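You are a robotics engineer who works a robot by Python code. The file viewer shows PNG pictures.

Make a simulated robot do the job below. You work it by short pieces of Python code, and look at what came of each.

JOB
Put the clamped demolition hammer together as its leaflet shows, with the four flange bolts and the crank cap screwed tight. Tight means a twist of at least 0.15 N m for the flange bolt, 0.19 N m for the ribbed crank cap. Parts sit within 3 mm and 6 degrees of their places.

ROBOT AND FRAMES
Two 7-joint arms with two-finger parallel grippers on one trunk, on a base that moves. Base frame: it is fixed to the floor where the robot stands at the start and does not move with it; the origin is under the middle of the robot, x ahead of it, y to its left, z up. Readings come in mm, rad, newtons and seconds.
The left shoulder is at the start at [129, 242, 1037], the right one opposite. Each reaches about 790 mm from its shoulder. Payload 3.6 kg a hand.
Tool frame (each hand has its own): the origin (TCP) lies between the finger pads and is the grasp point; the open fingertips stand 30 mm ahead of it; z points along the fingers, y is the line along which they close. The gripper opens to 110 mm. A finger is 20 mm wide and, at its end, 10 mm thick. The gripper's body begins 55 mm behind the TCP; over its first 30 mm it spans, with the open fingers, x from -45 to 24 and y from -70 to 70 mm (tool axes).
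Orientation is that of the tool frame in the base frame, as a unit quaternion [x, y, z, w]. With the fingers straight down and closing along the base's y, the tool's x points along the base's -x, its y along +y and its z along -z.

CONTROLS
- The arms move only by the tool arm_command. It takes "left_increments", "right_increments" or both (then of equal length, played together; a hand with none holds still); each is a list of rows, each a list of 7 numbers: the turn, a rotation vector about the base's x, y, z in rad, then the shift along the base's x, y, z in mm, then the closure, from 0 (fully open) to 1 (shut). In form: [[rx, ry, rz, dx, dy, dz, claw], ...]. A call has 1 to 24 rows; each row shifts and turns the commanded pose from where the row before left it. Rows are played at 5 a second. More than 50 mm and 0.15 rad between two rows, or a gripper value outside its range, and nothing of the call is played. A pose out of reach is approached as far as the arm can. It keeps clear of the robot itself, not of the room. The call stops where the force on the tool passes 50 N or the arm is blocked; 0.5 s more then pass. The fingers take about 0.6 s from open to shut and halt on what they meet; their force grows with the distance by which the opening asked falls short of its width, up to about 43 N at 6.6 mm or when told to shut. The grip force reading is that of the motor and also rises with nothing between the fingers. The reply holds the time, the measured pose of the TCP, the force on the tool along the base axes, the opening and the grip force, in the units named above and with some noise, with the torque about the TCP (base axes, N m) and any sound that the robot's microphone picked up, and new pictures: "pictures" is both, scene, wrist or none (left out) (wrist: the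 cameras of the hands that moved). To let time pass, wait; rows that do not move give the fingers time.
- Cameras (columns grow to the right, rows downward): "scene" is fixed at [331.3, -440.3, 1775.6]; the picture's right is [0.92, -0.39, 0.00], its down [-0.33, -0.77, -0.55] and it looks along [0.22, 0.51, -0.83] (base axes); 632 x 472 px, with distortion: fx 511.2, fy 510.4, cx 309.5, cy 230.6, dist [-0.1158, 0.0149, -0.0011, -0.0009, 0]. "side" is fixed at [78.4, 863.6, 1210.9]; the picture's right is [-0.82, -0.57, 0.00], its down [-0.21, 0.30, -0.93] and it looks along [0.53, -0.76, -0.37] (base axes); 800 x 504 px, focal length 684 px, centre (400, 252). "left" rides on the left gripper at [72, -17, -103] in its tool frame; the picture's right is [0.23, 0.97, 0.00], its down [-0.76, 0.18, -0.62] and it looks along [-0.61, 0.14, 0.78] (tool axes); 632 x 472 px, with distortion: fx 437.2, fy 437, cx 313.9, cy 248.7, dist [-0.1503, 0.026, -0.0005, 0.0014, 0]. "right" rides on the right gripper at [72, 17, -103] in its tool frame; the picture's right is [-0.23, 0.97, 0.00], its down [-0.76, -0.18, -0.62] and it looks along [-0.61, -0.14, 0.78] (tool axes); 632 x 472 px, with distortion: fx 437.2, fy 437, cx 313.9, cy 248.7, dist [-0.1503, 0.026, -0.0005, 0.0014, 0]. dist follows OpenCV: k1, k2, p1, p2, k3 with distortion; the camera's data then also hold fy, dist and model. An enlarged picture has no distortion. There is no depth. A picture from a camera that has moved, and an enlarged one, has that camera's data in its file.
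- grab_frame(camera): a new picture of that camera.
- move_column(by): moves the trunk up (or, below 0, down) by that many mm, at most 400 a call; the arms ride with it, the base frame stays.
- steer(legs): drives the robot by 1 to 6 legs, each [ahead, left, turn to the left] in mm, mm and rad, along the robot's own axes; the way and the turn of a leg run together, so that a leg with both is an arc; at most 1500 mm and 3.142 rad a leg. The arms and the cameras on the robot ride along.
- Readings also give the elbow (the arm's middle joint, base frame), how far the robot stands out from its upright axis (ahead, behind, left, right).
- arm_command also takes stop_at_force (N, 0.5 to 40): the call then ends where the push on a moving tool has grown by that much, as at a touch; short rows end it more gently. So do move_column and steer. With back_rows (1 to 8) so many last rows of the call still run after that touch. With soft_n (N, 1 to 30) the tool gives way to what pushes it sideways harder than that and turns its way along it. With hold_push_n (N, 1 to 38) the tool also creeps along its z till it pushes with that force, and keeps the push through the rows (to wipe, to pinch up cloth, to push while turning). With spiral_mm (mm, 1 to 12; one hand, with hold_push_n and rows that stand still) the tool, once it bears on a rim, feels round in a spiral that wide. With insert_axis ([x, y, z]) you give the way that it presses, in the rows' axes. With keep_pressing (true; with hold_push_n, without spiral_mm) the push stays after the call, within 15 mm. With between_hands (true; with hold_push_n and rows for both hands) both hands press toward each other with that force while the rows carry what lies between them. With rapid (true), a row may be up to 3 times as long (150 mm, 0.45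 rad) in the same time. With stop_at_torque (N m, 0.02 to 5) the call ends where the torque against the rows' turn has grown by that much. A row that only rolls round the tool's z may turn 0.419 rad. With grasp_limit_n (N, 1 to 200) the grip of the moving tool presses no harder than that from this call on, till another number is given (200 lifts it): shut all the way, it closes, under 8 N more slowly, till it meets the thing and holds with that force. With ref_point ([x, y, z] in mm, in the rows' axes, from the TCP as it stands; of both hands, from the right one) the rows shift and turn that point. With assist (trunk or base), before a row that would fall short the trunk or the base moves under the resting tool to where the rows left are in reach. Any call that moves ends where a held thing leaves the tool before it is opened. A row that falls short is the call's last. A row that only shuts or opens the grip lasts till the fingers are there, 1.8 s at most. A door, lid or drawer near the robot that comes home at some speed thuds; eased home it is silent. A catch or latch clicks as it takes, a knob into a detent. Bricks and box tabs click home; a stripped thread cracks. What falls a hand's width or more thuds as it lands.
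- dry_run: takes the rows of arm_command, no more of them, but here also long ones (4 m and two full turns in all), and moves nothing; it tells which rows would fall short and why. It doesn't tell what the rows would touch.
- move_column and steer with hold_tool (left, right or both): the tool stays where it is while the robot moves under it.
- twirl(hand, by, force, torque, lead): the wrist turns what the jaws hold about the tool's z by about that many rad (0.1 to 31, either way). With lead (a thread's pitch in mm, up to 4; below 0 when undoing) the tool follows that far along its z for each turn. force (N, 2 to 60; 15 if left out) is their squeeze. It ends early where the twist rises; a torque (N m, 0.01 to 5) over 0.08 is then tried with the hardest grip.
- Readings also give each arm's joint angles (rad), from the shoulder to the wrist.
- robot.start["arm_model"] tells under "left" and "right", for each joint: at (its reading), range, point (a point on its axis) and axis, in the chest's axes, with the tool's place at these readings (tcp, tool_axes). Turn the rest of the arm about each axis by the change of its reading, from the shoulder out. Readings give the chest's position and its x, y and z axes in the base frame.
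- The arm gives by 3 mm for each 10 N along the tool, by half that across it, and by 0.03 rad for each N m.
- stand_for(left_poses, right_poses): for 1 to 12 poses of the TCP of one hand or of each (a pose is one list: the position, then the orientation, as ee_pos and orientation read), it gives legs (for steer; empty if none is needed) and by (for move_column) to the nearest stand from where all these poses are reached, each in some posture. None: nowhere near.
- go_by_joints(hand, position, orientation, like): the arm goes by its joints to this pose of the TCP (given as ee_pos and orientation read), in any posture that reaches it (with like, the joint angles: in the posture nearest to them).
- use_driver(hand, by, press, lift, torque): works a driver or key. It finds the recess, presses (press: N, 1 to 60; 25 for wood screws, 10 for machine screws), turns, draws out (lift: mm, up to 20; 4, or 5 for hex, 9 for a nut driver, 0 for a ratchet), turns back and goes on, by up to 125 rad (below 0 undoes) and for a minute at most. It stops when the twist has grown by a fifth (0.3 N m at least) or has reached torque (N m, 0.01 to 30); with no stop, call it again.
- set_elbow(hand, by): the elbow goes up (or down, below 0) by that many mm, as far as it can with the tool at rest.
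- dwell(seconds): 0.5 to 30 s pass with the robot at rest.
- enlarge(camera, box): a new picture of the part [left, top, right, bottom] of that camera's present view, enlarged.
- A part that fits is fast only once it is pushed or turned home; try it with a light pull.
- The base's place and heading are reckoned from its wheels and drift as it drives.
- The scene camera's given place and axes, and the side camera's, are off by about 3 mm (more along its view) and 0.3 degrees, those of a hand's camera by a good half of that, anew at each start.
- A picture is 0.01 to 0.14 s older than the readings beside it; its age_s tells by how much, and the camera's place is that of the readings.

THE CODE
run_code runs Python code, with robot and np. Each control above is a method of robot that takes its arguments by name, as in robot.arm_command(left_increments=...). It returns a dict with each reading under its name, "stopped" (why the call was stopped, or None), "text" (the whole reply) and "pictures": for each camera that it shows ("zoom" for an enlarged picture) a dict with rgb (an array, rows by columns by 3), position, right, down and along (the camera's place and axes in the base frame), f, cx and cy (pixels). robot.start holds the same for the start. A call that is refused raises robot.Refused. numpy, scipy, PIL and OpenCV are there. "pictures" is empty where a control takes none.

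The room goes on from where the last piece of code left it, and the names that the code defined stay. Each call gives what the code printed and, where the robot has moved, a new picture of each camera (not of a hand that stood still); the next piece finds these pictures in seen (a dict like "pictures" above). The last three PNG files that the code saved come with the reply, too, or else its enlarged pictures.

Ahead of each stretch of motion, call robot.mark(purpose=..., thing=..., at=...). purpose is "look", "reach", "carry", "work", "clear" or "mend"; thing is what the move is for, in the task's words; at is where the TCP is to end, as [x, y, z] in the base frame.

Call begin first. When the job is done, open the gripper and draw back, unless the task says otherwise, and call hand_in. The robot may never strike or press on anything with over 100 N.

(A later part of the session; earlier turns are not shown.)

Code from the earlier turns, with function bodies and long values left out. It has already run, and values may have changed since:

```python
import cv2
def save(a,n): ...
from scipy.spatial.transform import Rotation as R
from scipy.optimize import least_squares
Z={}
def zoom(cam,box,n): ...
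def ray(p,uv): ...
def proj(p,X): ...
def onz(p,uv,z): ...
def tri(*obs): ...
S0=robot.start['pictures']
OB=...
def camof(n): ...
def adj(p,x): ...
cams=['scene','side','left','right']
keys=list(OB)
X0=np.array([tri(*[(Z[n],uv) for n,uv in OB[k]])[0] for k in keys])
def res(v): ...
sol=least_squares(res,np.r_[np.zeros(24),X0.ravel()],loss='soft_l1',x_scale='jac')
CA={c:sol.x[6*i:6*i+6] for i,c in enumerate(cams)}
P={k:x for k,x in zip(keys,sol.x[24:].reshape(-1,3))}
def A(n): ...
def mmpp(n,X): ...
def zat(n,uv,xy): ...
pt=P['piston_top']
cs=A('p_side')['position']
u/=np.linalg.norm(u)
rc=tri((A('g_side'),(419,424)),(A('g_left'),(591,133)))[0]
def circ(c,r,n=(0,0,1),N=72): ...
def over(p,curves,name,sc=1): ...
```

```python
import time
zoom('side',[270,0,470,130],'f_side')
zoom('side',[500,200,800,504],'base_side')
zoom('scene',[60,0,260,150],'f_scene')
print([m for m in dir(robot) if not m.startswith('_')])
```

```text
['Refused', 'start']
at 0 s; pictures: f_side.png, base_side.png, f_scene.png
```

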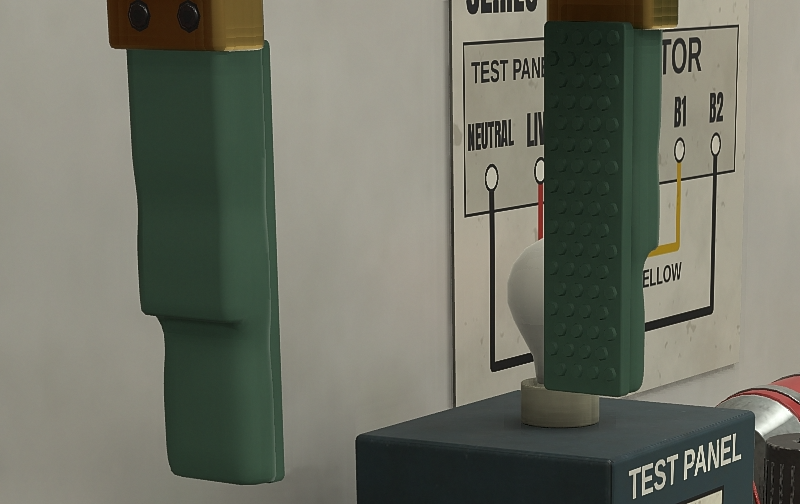

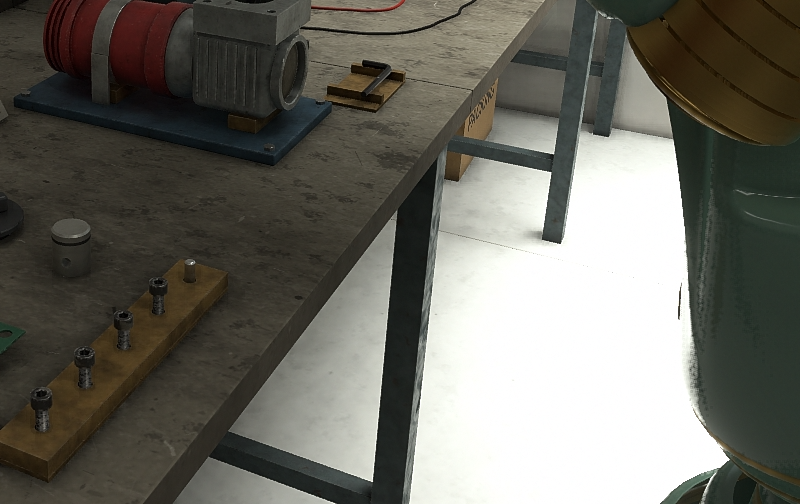

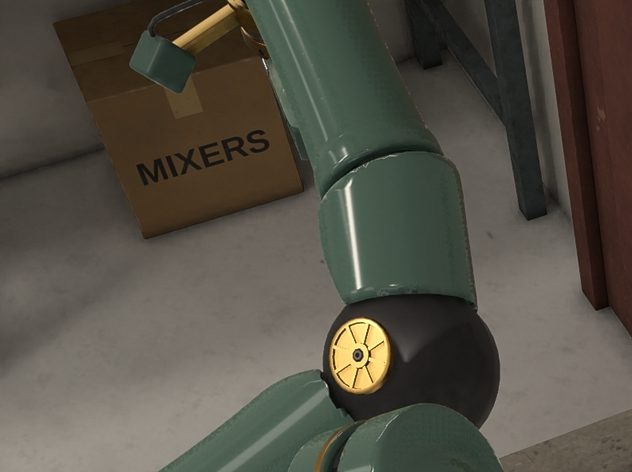

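```python
def pose(r,h):
    return np.array(r[h+'_ee_pos'],float), R.from_quat(r[h+'_orientation'])
def box(c0,c1):
    x0,y0,z0=c0;x1,y1,z1=c1
    return np.array([[x0,y0,z0],[x1,y0,z0],[x1,y1,z0],[x0,y1,z0],[x0,y0,z0],[x0,y0,z1],[x1,y0,z1],[x1,y0,z0],[x1,y0,z1],[x1,y1,z1],[x1,y1,z0],[x1,y1,z1],[x0,y1,z1],[x0,y1,z0],[x0,y1,z1],[x0,y0,z1]],float)
p,Rl=pose(robot.start,'left')
over(A('f_side'),[p+Rl.apply(box((-10,55,0),(10,65,30))),p+Rl.apply(box((-10,-65,0),(10,-55,30))),p[None]],'o1')
TZ=757.3
sd=adj(S0['side'],CA['side']); sc=adj(S0['scene'],CA['scene'])
print('edge',onz(sd,(415,503),TZ),onz(sd,(590,272),TZ),onz(sd,(660,175),TZ))
print('left edge',onz(sd,(0,402),TZ),onz(sd,(215,503),TZ))
print('leaflet', tri((sd,(0,161)),(sc,(368,30))), tri((sd,(238,108)),(sc,(483,138))), tri((sd,(125,393)),(sc,(315,128))),tri((sd,(321,270)),(sc,(407,237))))
print('panel',tri((A('c_side'),(420,82)),(sc,(539,335))), tri((A('c_side'),(133,53)),(sc,(604,295))))
print('back wall',onz(sc,(470,195),TZ),onz(sc,(560,303),TZ))
# cap
print('rib ends',tri((A('cap_side'),(520,143)),(A('p_scene'),(447,216))),tri((A('cap_side'),(268,192)),(A('p_scene'),(461,127))))
def fitcirc(obs,c0,r0,n=(0,0,1),fixz=None):
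    def rs(v):
        c=v[:3].copy()
        if fixz is not None: c[2]=fixz
        out=[]
        for p,uvs in obs:
            uv=proj(p,circ(c,v[3],n,1500))
            for q in uvs: out.append(np.min(np.linalg.norm(uv-q,axis=1)))
        return np.array(out)
    s=least_squares(rs,np.r_[c0,r0],diff_step=1e-4,x_scale=1)
    if fixz is not None: s.x[2]=fixz
    return s.x,np.sqrt(np.mean(s.fun**2))
print('cap disc',fitcirc([(A('cap_side'),[(176,272),(624,240),(400,357),(250,337),(560,314),(215,207),(590,190),(370,153)]),(A('p_scene'),[(358,197),(551,197),(440,124),(455,274),(385,147),(525,148)])],[655,245,772],35))
print('striker base',fitcirc([(A('s_scene'),[(206,315),(220,352),(260,380),(300,385),(335,372)])],[915,-35,TZ],15,fixz=TZ))
```

```text
edge [357.825 436.621 757.3  ] [ 420.881 -192.533  757.3  ] [ 500.082 -904.958  757.3  ]
left edge [846.669 573.822 757.3  ] [511.875 543.721 757.3  ]
leaflet (array([ 885.676,  499.253, 1024.005]), array([1.062, 1.062])) (array([ 941.152,   87.537, 1020.927]), array([0.032, 0.032])) (array([739.266, 482.431, 761.067]), array([0.664, 0.664])) (array([795.424,  67.601, 761.816]), array([1.768, 1.768]))
panel (array([ 823.839, -298.725,  956.749]), array([1.625, 1.625])) (array([ 984.137, -287.547,  956.629]), array([0.133, 0.133]))
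back wall [1009.756  118.552  757.3  ] [1033.745 -222.194  757.3  ]
rib ends (array([650.786, 234.458, 783.312]), array([0.004, 0.004])) (array([672.634, 270.578, 783.043]), array([0.238, 0.238]))
cap disc (array([662.298, 251.742, 767.644,  36.034]), np.float64(1.4348593517798096))
striker base (array([1023.652,   30.487,  757.3  ,  -90.038]), np.float64(13.938041620333367))
at 0 s; pictures: o1.png
```

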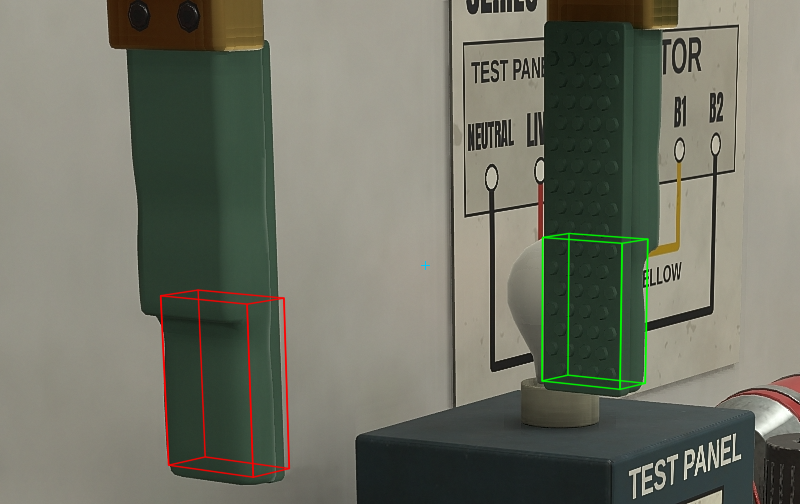

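```python
def fitc(obs,c0,r0,n=(0,0,1),fix={}):
    n=np.array(n,float); n/=np.linalg.norm(n)
    def full(v):
        v=v.copy()
        for k,x in fix.items(): v[k]=x
        return v
    def rs(v):
        v=full(v); out=[]
        for p,uvs in obs:
            uv=proj(p,circ(v[:3],v[3],n,361)); a=uv[:-1]; d=uv[1:]-a
            for q in uvs:
                t=np.clip(((q-a)*d).sum(1)/(d*d).sum(1),0,1); e=q-(a+t[:,None]*d); i=np.argmin((e*e).sum(1))
                out.append((d[i,0]*e[i,1]-d[i,1]*e[i,0])/np.linalg.norm(d[i]))
        return np.array(out)
    s=least_squares(rs,np.r_[c0,r0].astype(float))
    return full(s.x),np.sqrt(np.mean(s.fun**2))
s0=onz(A('s_scene'),(283,318),TZ); print(s0)
sb=fitc([(A('s_scene'),[(206,315),(220,352),(260,380),(300,385),(335,372)])],s0,15,fix={2:TZ,3:15}); print(sb)
print('striker top',zat('s_scene',(365,162),sb[0]),'shoulder',zat('s_scene',(326,237),sb[0]), 131*mmpp('s_scene',[940,-10,815]),154*mmpp('s_scene',[940,-10,795]))
hc=(P['NL']+P['NR']+P['FL']+P['FR'])/4
v=(P['FL']-P['NL']+P['FR']-P['NR']); w=(P['NL']-P['NR']+P['FL']-P['FR'])
print(hc,np.degrees(np.arctan2(v[1],v[0])),np.degrees(np.arctan2(-w[0],w[1])),np.linalg.norm(v)/2,np.linalg.norm(w)/2)
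yaw=np.radians(5.08); ex=np.array([np.cos(yaw),np.sin(yaw),0]); ey=np.array([-np.sin(yaw),np.cos(yaw),0]); ez=np.array([0,0,1.])
m=fitc([(A('m_side'),[(385,125),(414,185),(322,310),(339,361),(404,282),(340,196),(380,337)]),(A('h_right'),[(176,130),(368,62),(270,42),(225,166),(300,149),(310,39),(205,82)])],hc-55*ex-65*ez,29,ex); print('mouth inner',m,(m[0][:3]-hc)@ex,(m[0][:3]-hc)@ey)
m2=fitc([(A('m_side'),[(386,100),(423,185),(311,315),(341,387),(410,290)]),(A('h_right'),[(161,135),(385,60),(300,29),(220,183)])],hc-55*ex-65*ez,36,ex); print('mouth outer',m2,(m2[0][:3]-hc)@ex,(m2[0][:3]-hc)@ey)
over(A('m_side'),[circ(m[0][:3],m[0][3],ex),circ(m[0][:3],36,ex),circ(m[0][:3]+8*ex,m[0][3],ex)],'o1')
bt=P['bar_top']
print('barrel flange corners',[onz(A('b_scene'),uv,769.5) for uv in[(134,226),(196,430),(398,389)]],[onz(A('b_scene'),uv,769.5) for uv in[(165,242),(214,398),(368,368)]])
for uv in [(652,186),(650,232),(648,255),(645,280)]:
    u=(A('c_side')['position']-bt)[:2]; u/=np.linalg.norm(u); print(zat('c_side',uv,bt[:2]+u*25))
over(A('b_scene'),[circ([bt[0],bt[1],z],r) for z,r in[(769.5,31),(782,29),(895,29),(935,25),(985.5,25)]],'o2')
ct=P['cyl_top']
over(A('c_scene'),[circ([ct[0],ct[1],z],r) for z,r in[(TZ,20.5),(ct[2],20.5),(ct[2],15.5)]],'o3')
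```

```text
[959.384 -13.259 757.3  ]
(array([958.189, -13.912, 757.3  ,  15.   ]), np.float64(0.9215875497828832))
striker top (array([958.153, -13.86 , 815.697]), np.float64(0.06379010940377407)) shoulder (array([958.245, -13.994, 789.116]), np.float64(0.09876474934713664)) 25.410998230164225 30.30554370774268
[582.669 -58.742 892.457] 5.080373117554787 5.009764843369805 66.24924913676952 66.14877453412193
mouth inner (array([536.784, -63.513, 823.285,  31.053]), np.float64(1.3077109187764802)) -46.12737494159842 -0.6895899094155838
mouth outer (array([537.263, -63.724, 823.487,  37.054]), np.float64(1.840445333839377)) -45.66920930475992 -0.9420659193783407
barrel flange corners [array([ 653.469, -216.713,  769.5  ]), array([ 634.666, -300.508,  769.5  ]), array([ 719.284, -318.887,  769.5  ])] [array([ 662.139, -227.938,  769.5  ]), array([ 647.949, -292.339,  769.5  ]), array([ 712.601, -306.801,  769.5  ])]
(array([ 674.371, -245.777,  937.468]), np.float64(2.0979363224226923))
(array([ 674.391, -245.766,  917.725]), np.float64(2.075064350836115))
(array([ 674.774, -245.561,  907.757]), np.float64(1.6404020073098455))
(array([ 675.502, -245.171,  896.847]), np.float64(0.8143962043548746))
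at 0 s; pictures: o1.png, o2.png, o3.png
```

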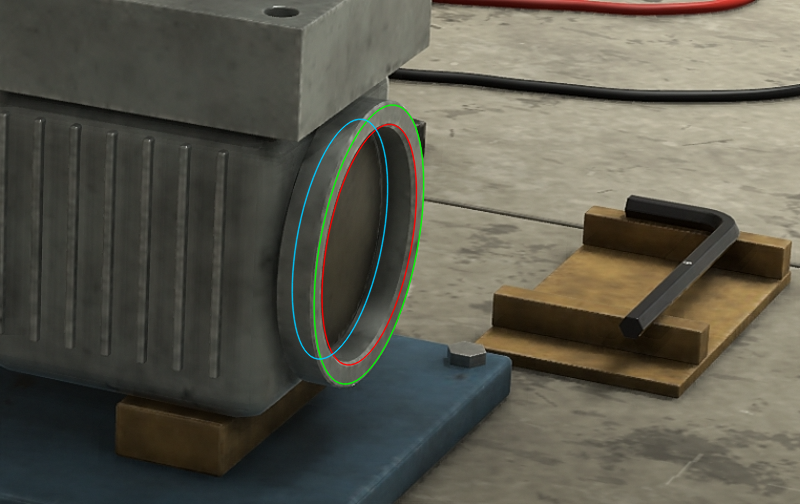

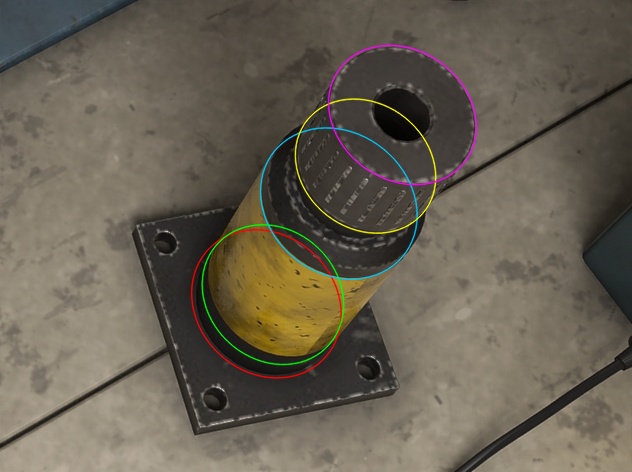

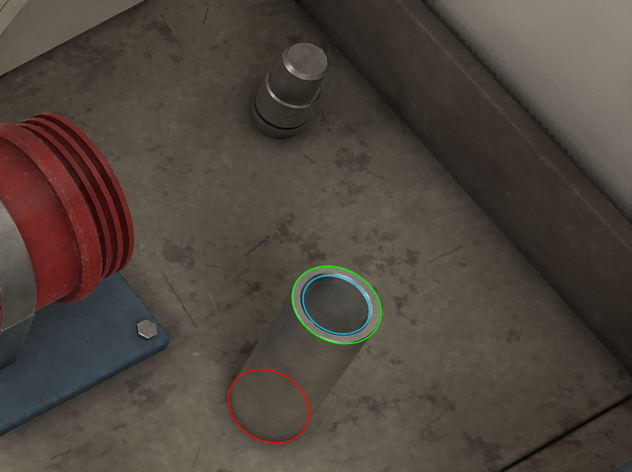

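```python
AM=robot.start['arm_model']
def chest(r): return np.array(r['chest position'],float), np.array(r['chest axes'],float).T
def fk(h,q,ch,full=False):
    m=AM[h]; Rm=np.eye(3); t=np.zeros(3); pts=[];axs=[]
    for i in range(7):
        a=np.array(m['axis'][i]); a=a/np.linalg.norm(a); p=np.array(m['point'][i])
        pts.append(Rm@p+t); axs.append(Rm@a)
        Ri=cv2.Rodrigues(a*(q[i]-m['at'][i]))[0]
        t=Rm@(p-Ri@p)+t; Rm=Rm@Ri
    c,C=ch
    pos=c+C@(Rm@np.array(m['tcp'])+t); Ro=C@Rm@np.array(m['tool_axes']).T
    if full: return pos,Ro,np.array([c+C@x for x in pts]),np.array([C@x for x in axs])
    return pos,Ro
for h in('left','right'):
    o=fk(h,robot.start[h+'_joint angles'],chest(robot.start),True); print(o[0],o[1],o[2])
def ori(zdir,xdir):
    z=np.array(zdir,float); z/=np.linalg.norm(z); x=np.array(xdir,float); x=x-z*(x@z); x/=np.linalg.norm(x)
    return R.from_matrix(np.stack([x,np.cross(z,x),z],1))
def hd(deg): return np.array([np.cos(np.radians(deg)),np.sin(np.radians(deg)),0])
def down(deg,tilt=0):
    # heading deg: fingers lean toward heading by tilt; camera (tool +x) on the side opposite to the heading
    t=np.radians(tilt); return ori(hd(deg)*np.sin(t)-ez*np.cos(t),-hd(deg)*np.cos(t)-ez*np.sin(t))
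def downc(deg,tilt=0):
    # the same, with the camera on the heading's side (on top when tilted)
    return down(deg,tilt)*R.from_rotvec([0,0,np.pi])
def PP(p,Ro): return list(map(float,p))+list(map(float,Ro.as_quat()))
def sf(**k):
    r=robot.stand_for(**k); print(r['text'])
sf(right_poses=[PP([958,-14,830],down(0))])
sf(right_poses=[PP([958,-14,830],down(0)),PP([854,-162,870],down(0)),PP([583,-59,1050],down(0)),PP([688,-267,990],down(0)),PP([583,-59,1250],down(0))])
sf(right_poses=[PP([508,-66,823],ori(ex,ez))])
sf(left_poses=[PP([508,-66,823],ori(ex,ez))])
sf(left_poses=[PP([530,-63,914],ori(ex,ez))])
```

```text
[ 393.572  440.432 1153.303] [[-1.     0.    -0.001]
 [ 0.     1.    -0.   ]
 [ 0.001 -0.    -1.   ]] [[ 128.41   174.2   1038.489]
 [ 128.315  242.2   1038.513]
 [ 204.91   216.871 1085.956]
 [ 384.176  183.846 1209.862]
 [ 403.383  262.076 1263.309]
 [ 393.701  440.516 1343.269]
 [ 393.663  440.491 1288.243]]
[ 347.814   -4.973 1119.665] [[-1.    -0.     0.001]
 [-0.     1.     0.001]
 [-0.001  0.001 -1.   ]] [[ 128.41  -173.2   1038.524]
 [ 128.41  -241.2   1038.531]
 [ 195.692 -263.697 1099.531]
 [ 354.6   -288.391 1250.077]
 [ 366.58  -198.314 1282.95 ]
 [ 347.596   -5.229 1309.632]
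 [ 347.659   -5.155 1254.606]]
legs: [[300.0, 75.0, 0.0], [0.0, 0.0, 0.524]]
by: 100.0
legs: [[225.0, 0.0, 0.0], [0.0, 0.0, 0.524]]
by: 0.0
legs: []
by: 0.0
legs: []
by: 0.0
legs: []
by: 0.0
at 0 s; pictures: scene, side
```

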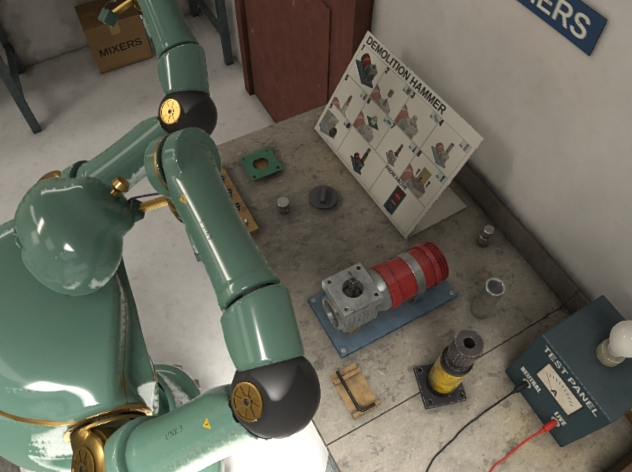

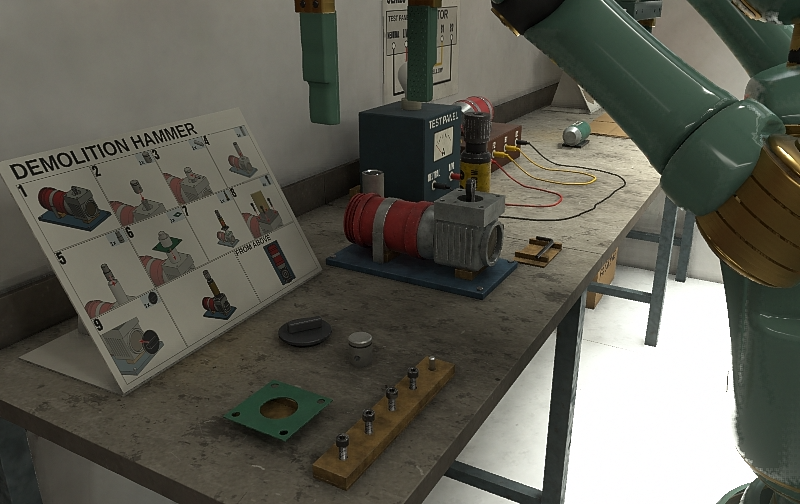

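```python
def oncyl(p,uv,c,r):
    o,d=ray(p,uv); e=o[:2]-np.array(c[:2]); a=d[:2]@d[:2]; b=e@d[:2]; t=(-b-np.sqrt(b*b-a*(e@e-r*r)))/a; X=o+t*d
    return X,np.degrees(np.arctan2(X[1]-c[1],X[0]-c[0]))
for uv in[(205.5,257),(186,257),(225,258),(205,239),(206,275)]: print(oncyl(A('p_side'),uv,pt,15.1))
for uv in[(215,291),(208,295),(223,286)]: print(oncyl(A('p_scene'),uv,pt,15.1))
from scipy.spatial.transform import Slerp
from scipy.ndimage import uniform_filter1d
ST={'r':robot.start}
CL={'left':0.0,'right':0.0}
def cw(mm): return float(np.clip(1-mm/110.,0,1))
def cur(h): return pose(ST['r'],h)
def plan(h,wps,v=42,w=0.13,blend=0.8,n=None,start=None,c0=None,ease=1.5):
    # wps: (pos,rot or None,claw or None[,speed factor]); returns absolute samples
    p0,R0=start if start is not None else cur(h)
    Ps=[np.array(p0,float)];Rs=[R0];Cs=[CL[h] if c0 is None else c0];T=[0.]
    for wp in wps:
        p=Ps[-1] if wp[0] is None else np.array(wp[0],float); Ro=Rs[-1] if wp[1] is None else wp[1]; c=Cs[-1] if wp[2] is None else wp[2]
        k=wp[3] if len(wp)>3 else 1
        T.append(T[-1]+max(np.linalg.norm(p-Ps[-1])/v/k,(Ro*Rs[-1].inv()).magnitude()/w/k,1e-3)); Ps.append(p);Rs.append(Ro);Cs.append(c)
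    T=np.array(T);Ps=np.array(Ps); dt=0.02; wd=max(blend*2,ease)
    t=np.arange(-wd,T[-1]+wd+dt,dt); tc=np.clip(t,0,T[-1])
    pos=np.stack([np.interp(tc,T,Ps[:,i]) for i in range(3)],1); q=Slerp(T,R.concatenate(Rs))(tc).as_quat()
    for i in range(1,len(q)):
        if q[i]@q[i-1]<0: q[i]=-q[i]
    k=int(wd/dt)|1
    pos=uniform_filter1d(pos,k,axis=0,mode='nearest'); q=uniform_filter1d(q,k,axis=0,mode='nearest'); cl=np.interp(tc,T,Cs)
    tot=T[-1]+wd; N=n or max(1,int(np.ceil(tot-0.2)))
    ts=-wd/2+tot*np.arange(N+1)/N; idx=np.clip(np.round((ts+wd)/dt).astype(int),0,len(t)-1)
    pp=pos[idx].copy(); qq=q[idx].copy(); pp[0]=Ps[0]; pp[-1]=Ps[-1]; qq[0]=Rs[0].as_quat(); qq[-1]=Rs[-1].as_quat(); cc=cl[idx]; cc[-1]=Cs[-1]
    return pp,R.from_quat(qq),cc
def torows(pl):
    pp,Rr,cc=pl
    return [[*map(float,(Rr[i+1]*Rr[i].inv()).as_rotvec()),*map(float,pp[i+1]-pp[i]),float(cc[i+1])] for i in range(len(pp)-1)]
def rep(r,hs):
    for h in hs:
        print(h,'pos',np.array(r[h+'_ee_pos']),'q',np.array(r[h+'_orientation']),'F',r[h+'_wrist_force'],'T',r[h+'_ft_torque'],'open',r[h+'_opening'],'grip',r[h+'_finger_force'],'j',np.array(r[h+'_joint angles']),'elb',r[h+'_elbow'])
    ex_=[l for l in r['text'].split('\n') if not l.startswith(('left_','right_','t:','trunk','robot x','stands','chest'))]
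    print('  t',r['t'],'stopped:',r['stopped'],ex_)
def cmd(L=None,Rr=None,quiet=False,**k):
    hs=[h for h,x in(('left',L),('right',Rr)) if x is not None]
    N=max(len(x) for x in(L,Rr) if x is not None)
    if L is not None: L=L+[[0]*6+[L[-1][6]]]*(N-len(L))
    if Rr is not None: Rr=Rr+[[0]*6+[Rr[-1][6]]]*(N-len(Rr))
    nc=int(np.ceil(N/24)); b=np.linspace(0,N,nc+1).round().astype(int)
    k.setdefault('pictures','none')
    for i in range(nc):
        a={}
        if L is not None: a['left_increments']=L[b[i]:b[i+1]]
        if Rr is not None: a['right_increments']=Rr[b[i]:b[i+1]]
        r=robot.arm_command(**a,**k); ST['r']=r
        if L is not None: CL['left']=L[b[i+1]-1][6]
        if Rr is not None: CL['right']=Rr[b[i+1]-1][6]
        if r['stopped']: break
    if not quiet or r['stopped']: rep(r,hs)
    return r
def one(h,rows,**k): return cmd(L=rows,**k) if h=='left' else cmd(Rr=rows,**k)
def go(h,wps,v=42,w=0.13,blend=0.8,**k): return one(h,torows(plan(h,wps,v,w,blend)),**k)
def longrows(h,wps):
    p,Ro=cur(h); rows=[]
    for wp in wps:
        p2=p if wp[0] is None else np.array(wp[0],float); R2=Ro if wp[1] is None else wp[1]
        rows.append([*map(float,(R2*Ro.inv()).as_rotvec()),*map(float,p2-p),CL[h]]); p,Ro=p2,R2
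    return rows
def dry(L=None,Rr=None):
    a={}
    if L is not None: a['left_increments']=longrows('left',L)
    if Rr is not None: a['right_increments']=longrows('right',Rr)
    if len(a)==2:
        N=max(map(len,a.values()))
        for k in a: a[k]=a[k]+[[0]*6+[a[k][-1][6]]]*(N-len(a[k]))
    r=robot.dry_run(**a); print(r['text']); return r
Hd=down(5,90)
r=dry(L=[([559,260,850],down(-68.4)),([559,260,800],None),([559,260,900],None),([583,-59,990],down(5)),([583,-59,945],None),([583,-59,990],None),([460,246,860],down(0)),([460,246,808],None),([460,246,880],None),([500,-66,914],Hd),([535,-63,914],None)],Rr=[([400,-420,1020],down(0))])
print(r.keys())
```

```text
(array([553.835, 274.056, 769.424]), np.float64(111.48343387827593))
(array([558.361, 275.072, 768.403]), np.float64(93.81325840074027))
(array([550.178, 271.989, 769.409]), np.float64(127.47547971552088))
(array([553.844, 274.06 , 773.81 ]), np.float64(111.44984599154509))
(array([553.827, 274.053, 765.023]), np.float64(111.51714010629725))
(array([563.633, 245.521, 770.053]), np.float64(-73.58250548206028))
(array([560.664, 244.961, 769.902]), np.float64(-85.0673980259605))
(array([567.408, 247.225, 768.936]), np.float64(-57.81743138142856))
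left hand would fall short: row 1, 2, 3, 4, 5, 6, 7, 8, 9, 10, 11 (row 1: joint 2, 3 at its end (1 is at the shoulder); short by 75.0 mm and 0.244 rad; another posture of the arm reaches the last pose; with assist the robot looks for a place from which the rows are in reach)
right hand would fall short: row 1, 2, 3, 4, 5, 6, 7, 8, 9, 10, 11 (row 1: joint 1, 7 at its end (1 is at the shoulder); short by 113.0 mm and 0.0 rad; another posture of the arm reaches the last pose; with assist the robot looks for a place from which the rows are in reach)
dict_keys(['stopped', 'text', 'left hand would fall short', 'right hand would fall short', 'pictures'])
at 0 s; pictures: scene, side
```

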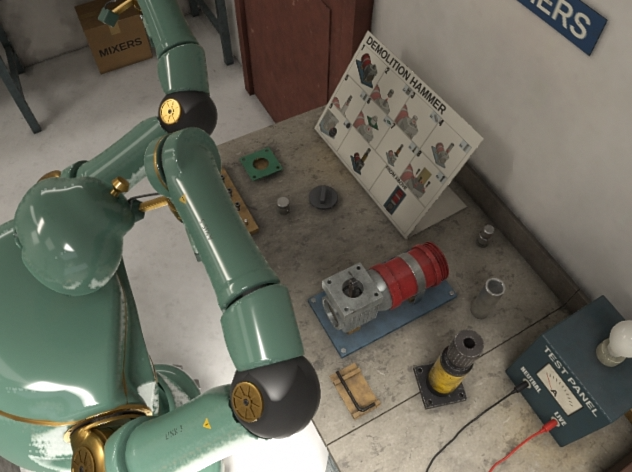

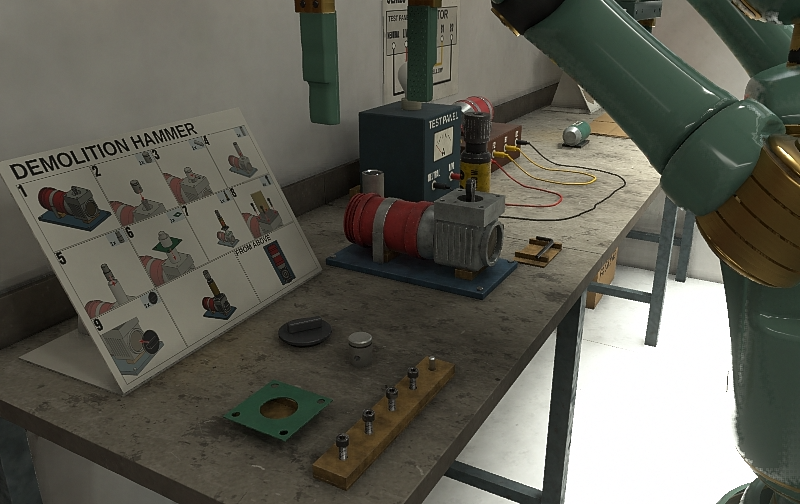

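```python
LIM=np.array(AM['left']['range'])
def ik(h,p,Ro,q0,ch,elb=None,it=60,center=0.0,tol=0.05):
    q=np.array(q0,float); Rt=Ro.as_matrix(); mid=LIM.mean(1); half=(LIM[:,1]-LIM[:,0])/2
    for k in range(it):
        pos,Rm,pts,axs=fk(h,q,ch,True)
        e=np.r_[(p-pos)/200,cv2.Rodrigues(Rt@Rm.T)[0].ravel()]
        J=np.r_[np.cross(axs,pos-pts).T/200,axs.T]
        Jp=J.T@np.linalg.inv(J@J.T+1e-4*np.eye(6))
        dq=Jp@e
        if center and k<it-8:
            m=np.minimum(q-LIM[:,0],LIM[:,1]-q); g=np.sign(mid-q)*np.exp(-m/0.3)
            dq+=center*(np.eye(7)-Jp@J)@g
        elif np.linalg.norm(e)*200<tol: break
        s=np.abs(dq).max()
        if s>0.3: dq*=0.3/s
        q=np.clip(q+dq,LIM[:,0],LIM[:,1])
    pos,Rm,pts,axs=fk(h,q,ch,True)
    err=np.linalg.norm(p-pos)+200*np.linalg.norm(cv2.Rodrigues(Rt@Rm.T)[0])
    return q,err,pts
def margin(q): return np.minimum(q-LIM[:,0],LIM[:,1]-q).min()
rng=np.random.default_rng(0)
def sols(h,p,Ro,ch,n=30,show=True):
    out=[]
    for i in range(n):
        q,err,pts=ik(h,np.array(p,float),Ro,rng.uniform(LIM[:,0],LIM[:,1]),ch,center=0.5,it=80)
        if err<1 and not any(np.abs(q-o[0]).max()<0.4 for o in out): out.append((q,pts[3]))
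    out.sort(key=lambda o:-margin(o[0]))
    if show:
        for q,e in out: print('   ',q,'m %.2f'%margin(q),'elbow',e.round())
    return out
ch0=chest(robot.start)
for nm,p,Ro in [('piston',[559,260,800],down(-68.4)),('place',[583,-59,945],down(5)),('pin',[460,246,808],down(0)),('ins',[535,-63,914],Hd),('insc',[535,-63,914],downc(5,90))]:
    print(nm); sols('left',p,Ro,ch0)
print('R park'); _=sols('right',[400,-420,1020],down(0),ch0)
```

```text
piston
    [ 1.693  0.862 -1.469  1.731  2.046 -1.882  0.272] m 0.78 elbow [ 350.  460. 1000.]
    [ 1.81   0.864 -1.628  1.731 -2.182  1.77   2.271] m 0.68 elbow [ 353.  460. 1021.]
    [-0.88   2.405  0.869  1.732  2.169 -1.305  0.012] m 0.16 elbow [ 364.  435. 1113.]
    [-0.864  2.415  0.845  1.732 -1.681  1.286  2.425] m 0.15 elbow [ 365.  433. 1116.]
place
    [ 2.017 -0.097 -1.44   1.007  2.381 -2.167  1.961] m 0.30 elbow [ 433.  183. 1084.]
    [ 2.175 -0.099 -1.727  1.007 -1.844  1.918 -2.59 ] m 0.30 elbow [ 424.  183. 1124.]
pin
    [ 1.97   1.015 -1.82   2.163 -2.137  1.679 -2.504] m 0.35 elbow [ 317.  492. 1048.]
    [ 1.656  1.026 -1.451  2.163  2.054 -1.917  1.749] m 0.35 elbow [ 311.  494. 1001.]
    [-0.73   2.278  0.777  2.164  2.016 -1.273  1.495] m 0.29 elbow [ 327.  466. 1131.]
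    [-0.703  2.297  0.741  2.164 -1.809  1.239 -2.346] m 0.27 elbow [ 328.  463. 1138.]
ins
    [ 0.968 -0.092 -1.261  1.852 -0.255 -2.007  1.752] m 0.31 elbow [324. 186. 800.]
    [ 0.992 -0.085 -1.28   1.852  1.559  2.038 -2.72 ] m 0.28 elbow [330. 188. 804.]
    [ 2.128 -0.273 -2.158  1.852  1.516 -2.611 -2.877] m 0.13 elbow [ 417.  135. 1095.]
insc
    [ 1.003 -0.082 -1.288  1.852 -0.202 -2.052 -1.341] m 0.32 elbow [332. 189. 806.]
    [ 1.001 -0.082 -1.287  1.852  1.56   2.05   0.421] m 0.32 elbow [332. 189. 806.]
    [ 2.099 -0.255 -2.138  1.852  1.508 -2.646  0.26 ] m 0.15 elbow [ 420.  140. 1088.]
R park
    [ 0.281  1.776  0.48   2.026 -2.071  2.383  2.813] m 0.19 elbow [ 156. -544. 1114.]
    [ 0.505  2.031  0.08   2.026  2.752 -1.976  1.09 ] m 0.11 elbow [ 130. -520. 1182.]
    [ 2.51   1.465 -1.642  2.026 -2.446  2.759  2.576] m 0.10 elbow [ 179. -548. 1073.]
    [ 2.085 -0.385  1.187  2.026 -1.041 -2.414 -0.821] m 0.02 elbow [ 419. -149. 1110.]
    [ 2.086 -0.386  1.189  2.026  0.262  2.411  0.483] m 0.02 elbow [ 419. -149. 1111.]
at 0 s; pictures: none, as the robot has not moved
```

```python
def jq(h): return np.array(ST['r'][h+'_joint angles'],float)
def jpath(h,q1,ch,q0=None,n=11):
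    q0=jq(h) if q0 is None else q0
    for s in np.linspace(0,1,n):
        pos,Rm,pts,_=fk(h,q0+(q1-q0)*s,ch,True); print('%.1f'%s,'tcp',pos.round(),'z',Rm[:,2].round(2),'elb',pts[3].round(),'wr',pts[5].round())
TH=111.2-180
qa,err,pts=ik('left',np.array([559.4,260,880.]),down(TH),[1.693,0.862,-1.469,1.731,2.046,-1.882,0.272],ch0,center=0.5); print(qa,err,pts[3])
jpath('left',qa,ch0)
def track(h,wps,q0,ch,start=None,show=True,center=0.15):
    pp,Rr,_=plan(h,wps,start=start); q=np.array(q0,float); out=[]; worst=0
    for i in range(len(pp)):
        q,err,pts=ik(h,pp[i],Rr[i],q,ch,center=center,it=14); out.append((q,err,pts)); 
    if show: print('n',len(pp),'err %.1f'%max(o[1] for o in out),'margin %.2f'%min(margin(o[0]) for o in out),'maxstep %.2f'%max([np.abs(out[i+1][0]-out[i][0]).max() for i in range(len(out)-1)]+[0]),'end',q,'elb',pts[3].round())
    return out
for p,th in[([480,-380,1040],-90),([500,-400,1000],-90),([520,-380,1050],-120)]:
    track('right',[(p,down(th),None)],jq('right'),ch0)
    dry(Rr=[(p,down(th))])
```

```text
[ 1.903  0.866 -1.502  1.737  2.277 -2.029  0.349] 0.005168259352503948 [ 352.595  461.055 1045.626]
0.0 tcp [ 394.  440. 1153.] z [-0. -0. -1.] elb [ 384.  184. 1210.] wr [ 394.  441. 1343.]
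0.1 tcp [ 312.  510. 1203.] z [-0.17  0.36 -0.92] elb [ 393.  215. 1204.] wr [ 344.  442. 1377.]
0.2 tcp [ 230.  547. 1289.] z [-0.41  0.67 -0.62] elb [ 400.  246. 1195.] wr [ 308.  420. 1407.]
0.3 tcp [ 171.  525. 1407.] z [-0.64  0.76 -0.11] elb [ 405.  274. 1183.] wr [ 293.  381. 1428.]
0.4 tcp [ 166.  431. 1525.] z [-0.72  0.52  0.47] elb [ 407.  302. 1169.] wr [ 302.  333. 1436.]
0.5 tcp [ 236.  287. 1591.] z [-0.51  0.02  0.86] elb [ 408.  329. 1152.] wr [ 333.  284. 1427.]
0.6 tcp [ 369.  143. 1559.] z [-0.07 -0.52  0.85] elb [ 405.  356. 1132.] wr [ 382.  242. 1398.]
0.7 tcp [ 513.   59. 1423.] z [ 0.38 -0.83  0.41] elb [ 399.  382. 1111.] wr [ 440.  216. 1345.]
0.8 tcp [ 607.   62. 1222.] z [ 0.58 -0.78 -0.25] elb [ 389.  409. 1089.] wr [ 497.  210. 1269.]
0.9 tcp [ 619.  142. 1024.] z [ 0.41 -0.44 -0.8 ] elb [ 374.  435. 1067.] wr [ 540.  225. 1175.]
1.0 tcp [559. 260. 880.] z [ 0.  0. -1.] elb [ 353.  461. 1046.] wr [ 559.  260. 1070.]
n 15 err 0.0 margin 0.38 maxstep 0.10 end [ 2.537  1.173 -1.772  1.778 -2.193  2.469 -1.893] elb [ 249. -518. 1124.]
every row is in reach
n 15 err 0.0 margin 0.38 maxstep 0.10 end [ 2.399  1.201 -1.737  1.741 -2.205  2.35  -1.887] elb [ 252. -522. 1104.]
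every row is in reach
n 19 err 0.0 margin 0.38 maxstep 0.07 end [ 2.523  1.054 -1.805  1.592 -2.174  2.425 -1.423] elb [ 275. -498. 1140.]
every row is in reach
at 0 s; pictures: scene, side
```

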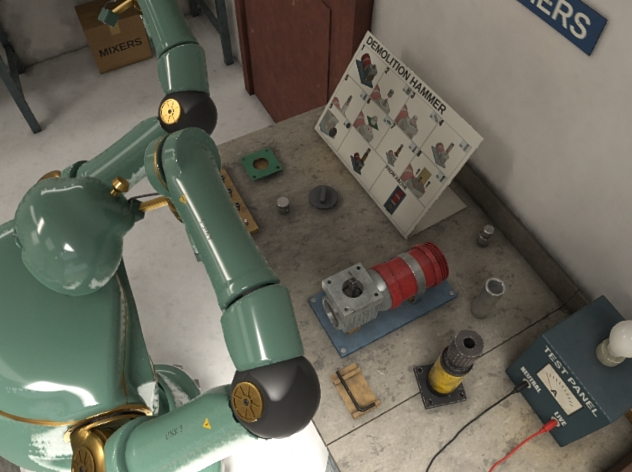

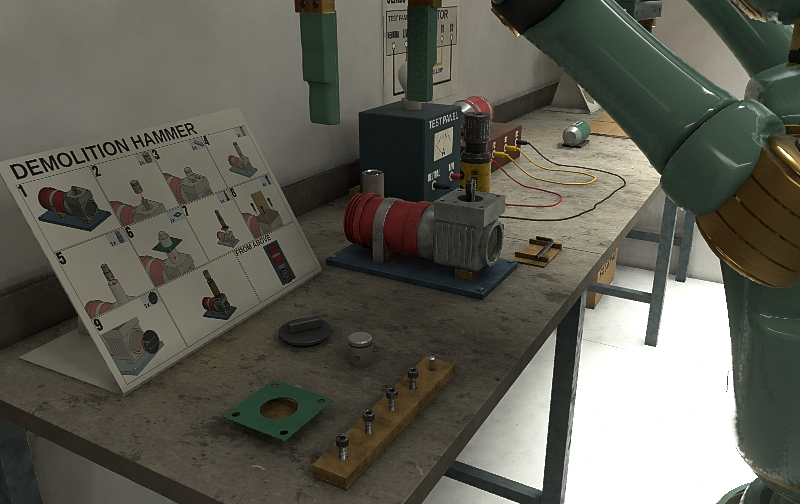

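```python
for th in (TH,TH+180):
    qa,err,pts=ik('left',np.array([559.4,260,880.]),down(th),[1.81,0.864,-1.628,1.731,-2.182,1.77,2.27 if th==TH else -0.87],ch0,center=0.5); print(qa,err,pts[3])
    jpath('left',qa,ch0)
for t in (30,45,60):
    print('tilt',t)
    Ri=downc(5,t); sols('left',np.array([560,-60.7,914.5])-Ri.apply([0,0,25]),Ri,ch0)
for hdg in(0,-45,-90):
    print('pick',hdg)
    Ri=down(hdg,60); sols('left',np.array([460,246,786])-Ri.apply([0,0,25]),Ri,ch0)
```

```text
[ 2.     0.866 -1.635  1.737 -2.115  1.931  2.184] 0.004844333509961867 [ 351.298  461.054 1063.609]
0.0 tcp [ 394.  440. 1153.] z [-0. -0. -1.] elb [ 384.  184. 1210.] wr [ 394.  441. 1343.]
0.1 tcp [ 295.  462. 1199.] z [-0.23  0.12 -0.97] elb [ 391.  215. 1207.] wr [ 339.  439. 1382.]
0.2 tcp [ 211.  433. 1247.] z [-0.46  0.1  -0.88] elb [ 397.  245. 1201.] wr [ 298.  413. 1414.]
0.3 tcp [ 161.  362. 1289.] z [-0.63 -0.04 -0.78] elb [ 400.  273. 1192.] wr [ 280.  369. 1437.]
0.4 tcp [ 159.  269. 1315.] z [-0.68 -0.25 -0.69] elb [ 402.  300. 1180.] wr [ 288.  316. 1445.]
0.5 tcp [ 205.  177. 1312.] z [-0.61 -0.46 -0.65] elb [ 402.  327. 1165.] wr [ 321.  264. 1435.]
0.6 tcp [ 289.  109. 1275.] z [-0.44 -0.59 -0.67] elb [ 400.  354. 1148.] wr [ 373.  221. 1404.]
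0.7 tcp [ 389.   82. 1205.] z [-0.24 -0.61 -0.76] elb [ 395.  380. 1128.] wr [ 434.  197. 1349.]
0.8 tcp [ 480.  102. 1106.] z [-0.08 -0.49 -0.87] elb [ 386.  408. 1107.] wr [ 494.  195. 1271.]
0.9 tcp [541. 166. 993.] z [ 0.01 -0.27 -0.96] elb [ 371.  435. 1085.] wr [ 540.  217. 1176.]
1.0 tcp [559. 260. 880.] z [ 0.  0. -1.] elb [ 351.  461. 1064.] wr [ 559.  260. 1070.]
[ 2.033  0.864 -1.679  1.737 -2.082  1.899 -0.944] 0.0035130634636590602 [ 350.909  460.683 1069.576]
0.0 tcp [ 394.  440. 1153.] z [-0. -0. -1.] elb [ 384.  184. 1210.] wr [ 394.  441. 1343.]
0.1 tcp [ 294.  462. 1200.] z [-0.22  0.12 -0.97] elb [ 391.  215. 1208.] wr [ 337.  438. 1384.]
0.2 tcp [ 208.  432. 1249.] z [-0.46  0.11 -0.88] elb [ 395.  245. 1202.] wr [ 295.  411. 1417.]
0.3 tcp [ 157.  360. 1292.] z [-0.63 -0.03 -0.78] elb [ 399.  273. 1194.] wr [ 276.  365. 1440.]
0.4 tcp [ 155.  265. 1316.] z [-0.68 -0.24 -0.69] elb [ 400.  300. 1183.] wr [ 284.  310. 1448.]
0.5 tcp [ 201.  172. 1313.] z [-0.61 -0.45 -0.66] elb [ 401.  326. 1169.] wr [ 317.  257. 1437.]
0.6 tcp [ 286.  104. 1275.] z [-0.44 -0.58 -0.68] elb [ 399.  353. 1153.] wr [ 370.  214. 1405.]
0.7 tcp [ 386.   77. 1204.] z [-0.24 -0.6  -0.76] elb [ 394.  380. 1134.] wr [ 432.  191. 1349.]
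0.8 tcp [ 479.   99. 1106.] z [-0.08 -0.48 -0.87] elb [ 385.  407. 1113.] wr [ 493.  191. 1272.]
0.9 tcp [541. 164. 993.] z [ 0.01 -0.27 -0.96] elb [ 371.  434. 1091.] wr [ 539.  215. 1176.]
1.0 tcp [559. 260. 880.] z [-0. -0. -1.] elb [ 351.  461. 1070.] wr [ 559.  260. 1070.]
tilt 30
    [ 2.056  0.019 -1.557  1.628  1.895 -2.012 -0.795] m 0.42 elbow [ 436.  219. 1094.]
    [ 2.265 -0.001 -1.773  1.628 -2.239  1.707  1.212] m 0.40 elbow [ 420.  213. 1150.]
    [ 1.631 -0.085 -1.114  1.628  2.668  2.763  0.203] m 0.10 elbow [431. 190. 975.]
tilt 45
    [ 2.053  0.    -1.636  1.78   1.689 -2.098 -0.584] m 0.40 elbow [ 436.  213. 1090.]
    [ 2.36  -0.063 -1.907  1.78  -2.427  1.675  1.488] m 0.34 elbow [ 408.  195. 1173.]
    [ 1.642 -0.048 -1.272  1.78   2.551  2.682  0.374] m 0.18 elbow [432. 199. 974.]
tilt 60
    [ 2.045 -0.046 -1.753  1.871  1.53  -2.25  -0.353] m 0.36 elbow [ 435.  199. 1084.]
    [ 2.459 -0.193 -2.065  1.871 -2.612  1.714  1.752] m 0.21 elbow [ 388.  157. 1192.]
    [ 1.044 -0.265 -0.99   1.872  0.523 -2.526 -1.295] m 0.14 elbow [338. 137. 830.]
    [ 1.04  -0.268 -0.987  1.872  1.655  2.521 -0.163] m 0.13 elbow [337. 136. 830.]
pick 0
pick -45
    [ 1.507  1.606 -1.821  2.366 -2.682  0.132 -2.526] m 0.15 elbow [ 142.  555. 1026.]
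    [ 0.834  1.609 -1.16   2.366  0.312 -0.121  0.899] m 0.15 elbow [ 146.  555. 1032.]
    [-0.097  0.673  0.291  2.366 -2.189  1.177  2.294] m 0.15 elbow [ 60. 443. 808.]
    [ 0.176  1.642 -0.527  2.366 -0.164 -0.118  1.392] m 0.15 elbow [ 155.  555. 1043.]
    [-0.101  0.681  0.289  2.366  1.595 -1.166 -0.204] m 0.15 elbow [ 60. 445. 810.]
    [-0.234  1.809 -0.209  2.367  2.     0.262 -0.894] m 0.15 elbow [ 188.  547. 1082.]
    [-0.301  1.177  0.192  2.367  1.413 -0.547 -0.149] m 0.15 elbow [ 86. 532. 928.]
    [-0.827  1.501  0.541  2.367 -2.374  0.172 -2.875] m 0.13 elbow [ 133.  555. 1013.]
    [ 2.172 -0.157  2.467  2.366 -0.178 -2.313 -2.225] m 0.10 elbow [ 433.  211. 1106.]
    [ 2.201 -0.12   2.495  2.366  1.29   2.24  -0.761] m 0.07 elbow [ 432.  222. 1115.]
pick -90
    [ 1.208  1.351 -1.27   1.847 -0.988  1.155  1.225] m 0.67 elbow [208. 541. 986.]
    [ 0.796  1.288 -0.771  1.847 -1.168  1.261  1.3  ] m 0.67 elbow [197. 536. 954.]
    [ 0.464  1.05  -0.238  1.847 -1.542  1.556  1.372] m 0.67 elbow [181. 509. 884.]
    [-0.705  2.033  0.32   1.848 -0.245  0.965  0.718] m 0.45 elbow [ 268.  517. 1093.]
    [ 0.422  0.907 -0.082  1.847  2.474 -1.743 -0.71 ] m 0.39 elbow [179. 486. 849.]
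    [-0.624  2.268  0.052  1.848 -2.457 -1.03  -2.225] m 0.30 elbow [ 308.  481. 1135.]
    [ 2.144 -0.102  2.376  1.847  0.631  2.278 -0.842] m 0.19 elbow [ 436.  231. 1100.]
at 0 s; pictures: none, as the robot has not moved
```

```python
import io,contextlib
def dr(L=None,Rr=None):
    b=io.StringIO()
    with contextlib.redirect_stdout(b): dry(L,Rr)
    return b.getvalue().strip()[:260]
rest=[([559.4,260,850],down(TH)),([559.4,260,800],None)]
for mid in [([560,380,1000],down(0,50)),([600,330,960],down(0,45)),([620,300,980],down(-20,60)),([600,300,1000],down(-40,70)),([560,420,950],down(0,0)),([600,260,950],down(0,70))]:
    print(mid[0],dr(L=[mid]),'|',dr(L=[mid]+rest))
```

```text
[560, 380, 1000] every row is in reach | left hand would fall short: row 2, 3 (row 2: joint 2, 3 at its end (1 is at the shoulder); short by 32.0 mm and 0.227 rad; another posture of the arm reaches the last pose; with assist the robot looks for a place from which the rows are in reach)
[600, 330, 960] every row is in reach | left hand would fall short: row 2, 3 (row 2: joint 2, 3 at its end (1 is at the shoulder); short by 33.0 mm and 0.332 rad; another posture of the arm reaches the last pose; with assist the robot looks for a place from which the rows are in reach)
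[620, 300, 980] every row is in reach | left hand would fall short: row 2, 3 (row 2: joint 2, 3 at its end (1 is at the shoulder); short by 27.0 mm and 0.227 rad; another posture of the arm reaches the last pose; with assist the robot looks for a place from which the rows are in reach)
[600, 300, 1000] every row is in reach | left hand would fall short: row 2, 3 (row 2: joint 2, 3 at its end (1 is at the shoulder); short by 22.0 mm and 0.175 rad; another posture of the arm reaches the last pose; with assist the robot looks for a place from which the rows are in reach)
[560, 420, 950] every row is in reach | left hand would fall short: row 2, 3 (row 2: joint 2, 3 at its end (1 is at the shoulder); short by 28.0 mm and 0.175 rad; another posture of the arm reaches the last pose; with assist the robot looks for a place from which the rows are in reach)
[600, 260, 950] left hand would fall short: row 1 (row 1: joint 2, 6 at its end (1 is at the shoulder); short by 249.0 mm and 0.89 rad; another posture of the arm reaches the last pose; with assist the robot looks for a place from which the rows are in reach) | left hand would fall short: row 1, 2, 3 (row 1: joint 2, 6 at its end (1 is at the shoulder); short by 249.0 mm and 0.89 rad; another posture of the arm reaches the last pose; with assist the robot looks for a place from which the rows are in reach)
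at 0 s; pictures: scene, side
```

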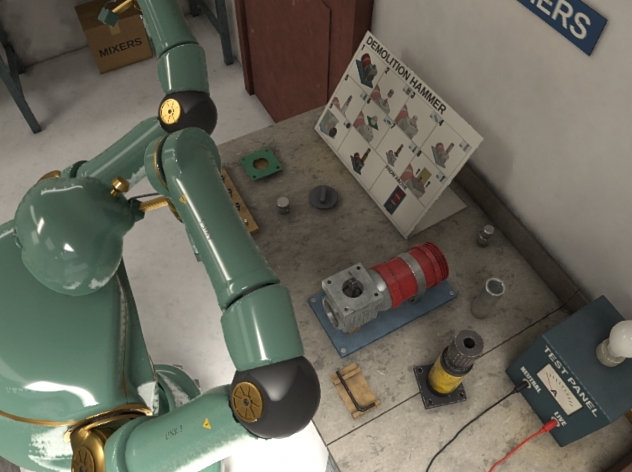

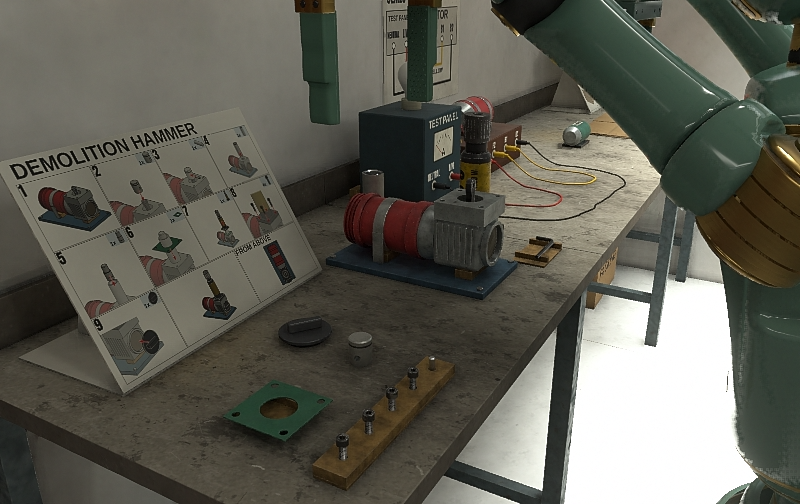

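```python
robot.mark(purpose='clear',thing='right hand, out of the piston\'s way',at=[500,-400,1050])
r=go('right',[([500,-400,1050],down(-100),cw(70))])
robot.mark(purpose='reach',thing='piston',at=[559.4,260,800])
tgt=np.array([559.4,260,865.])
qa,err,pts=ik('left',tgt,down(TH+180),qa,chest(ST['r']),center=0.5)
try:
    r=robot.go_by_joints(hand='left',position=tgt.tolist(),orientation=down(TH+180).as_quat().tolist(),like=qa.tolist()); ST['r']=r; rep(r,['left'])
except robot.Refused as e: print('refused',e)
print(ST['r']['text'])
```

```text
right pos [ 502.6 -402.5 1049.1] q [ 0.767  0.641 -0.001  0.001] F [-0.1, -0.3, 0.1] T [-0.01, 0.02, -0.02] open 69.8 grip 0.1 j [ 2.677  1.11  -1.972  1.628 -2.115  2.393 -1.792] elb [251.1, -509.4, 1146.1]
  t 4.2 stopped: None ["right joints allow a turn about the tool's z of: [5.061, -1.222]"]
left pos [559.7 259.7 865.6] q [ 0.825 -0.565  0.     0.   ] F [-0.6, 0.4, 0.5] T [0.01, 0.02, -0.04] open 109.8 grip 0.1 j [ 2.011  0.871 -1.682  1.747 -2.089  1.873 -0.925] elb [351.8, 461.6, 1061.7]
  t 9.3 stopped: None []
t: 9.3
left_ee_pos: [559.7, 259.7, 865.6]
left_orientation: [0.825, -0.565, 0.0, 0.0]
left_wrist_force: [-0.6, 0.4, 0.5]
left_ft_torque: [0.01, 0.02, -0.04]
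left_opening: 109.8
left_finger_force: 0.1
left_joint angles: [2.011, 0.871, -1.682, 1.747, -2.089, 1.873, -0.925]
left_elbow: [351.8, 461.6, 1061.7]
right_ee_pos: [503.0, -403.3, 1051.1]
right_orientation: [0.767, 0.641, -0.001, 0.001]
right_wrist_force: [-0.3, 0.0, 0.1]
right_ft_torque: [-0.01, 0.03, -0.02]
right_opening: 69.8
right_finger_force: 0.0
right_joint angles: [2.684, 1.108, -1.974, 1.627, -2.117, 2.398, -1.798]
right_elbow: [250.6, -510.8, 1145.3]
trunk travel left (down, up): [-156.0, 607.0]
robot x, y, heading: [0.5, -3.2, -0.003]
stands out: [629.0, 277.0, 530.0, 579.0]
chest position: [111.6, 0.1, 1041.7]
chest axes: [[0.9519, 0.0, -0.3065], [0.0, 1.0, 0.0], [0.3065, 0.0, 0.9519]]
at 9 s; pictures: scene, right, left, side
```

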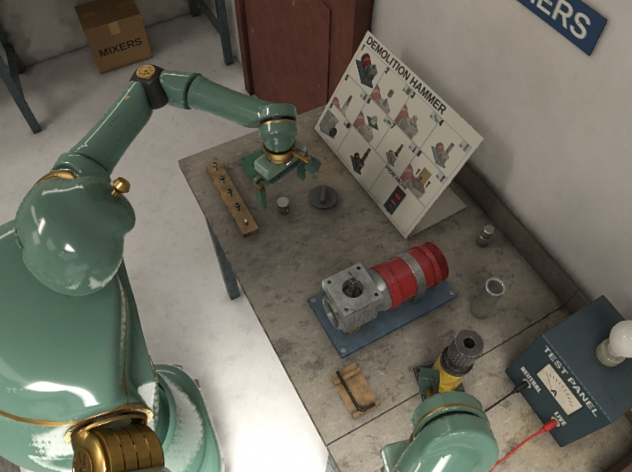

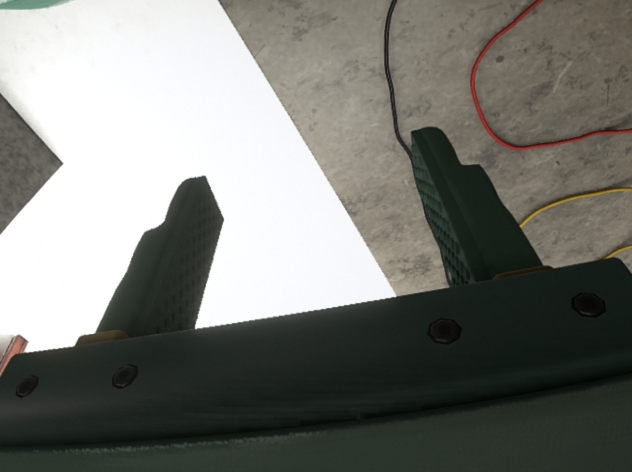

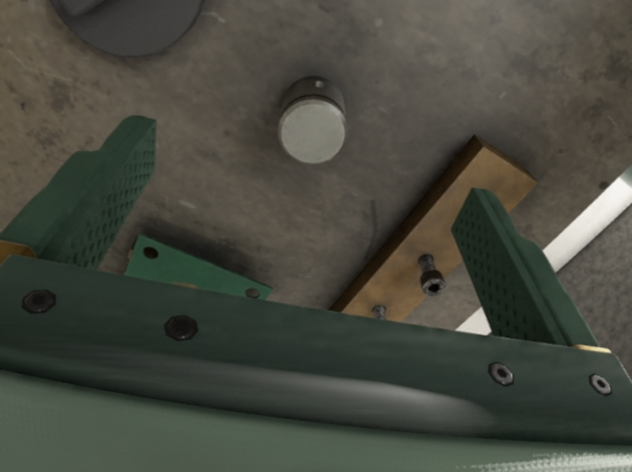

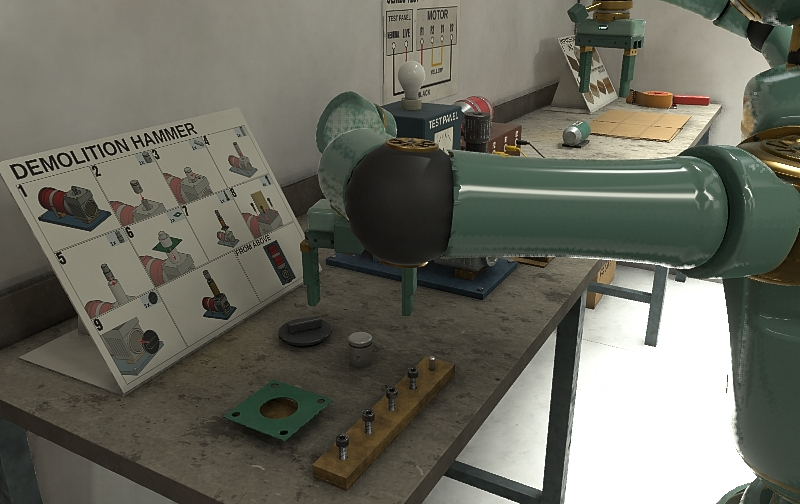

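```python
p1=zoom('left',[260,60,370,175],'p1_left')
zoom('side',[280,190,440,380],'p1_side')
zoom('side',[550,0,670,110],'rg_side')
print({a:b for a,b in p1.items() if a!='rgb'})
```

```text
{'position': array([599.9, 198.7, 969.3]), 'right': array([-0.826, -0.563, -0.001]), 'down': array([-0.441,  0.645,  0.624]), 'along': array([-0.351,  0.516, -0.781]), 'f': 1710.8, 'cx': 312.1, 'cy': 761.9, 'age_s': 0.028}
at 9 s; pictures: p1_left.png, p1_side.png, rg_side.png
```

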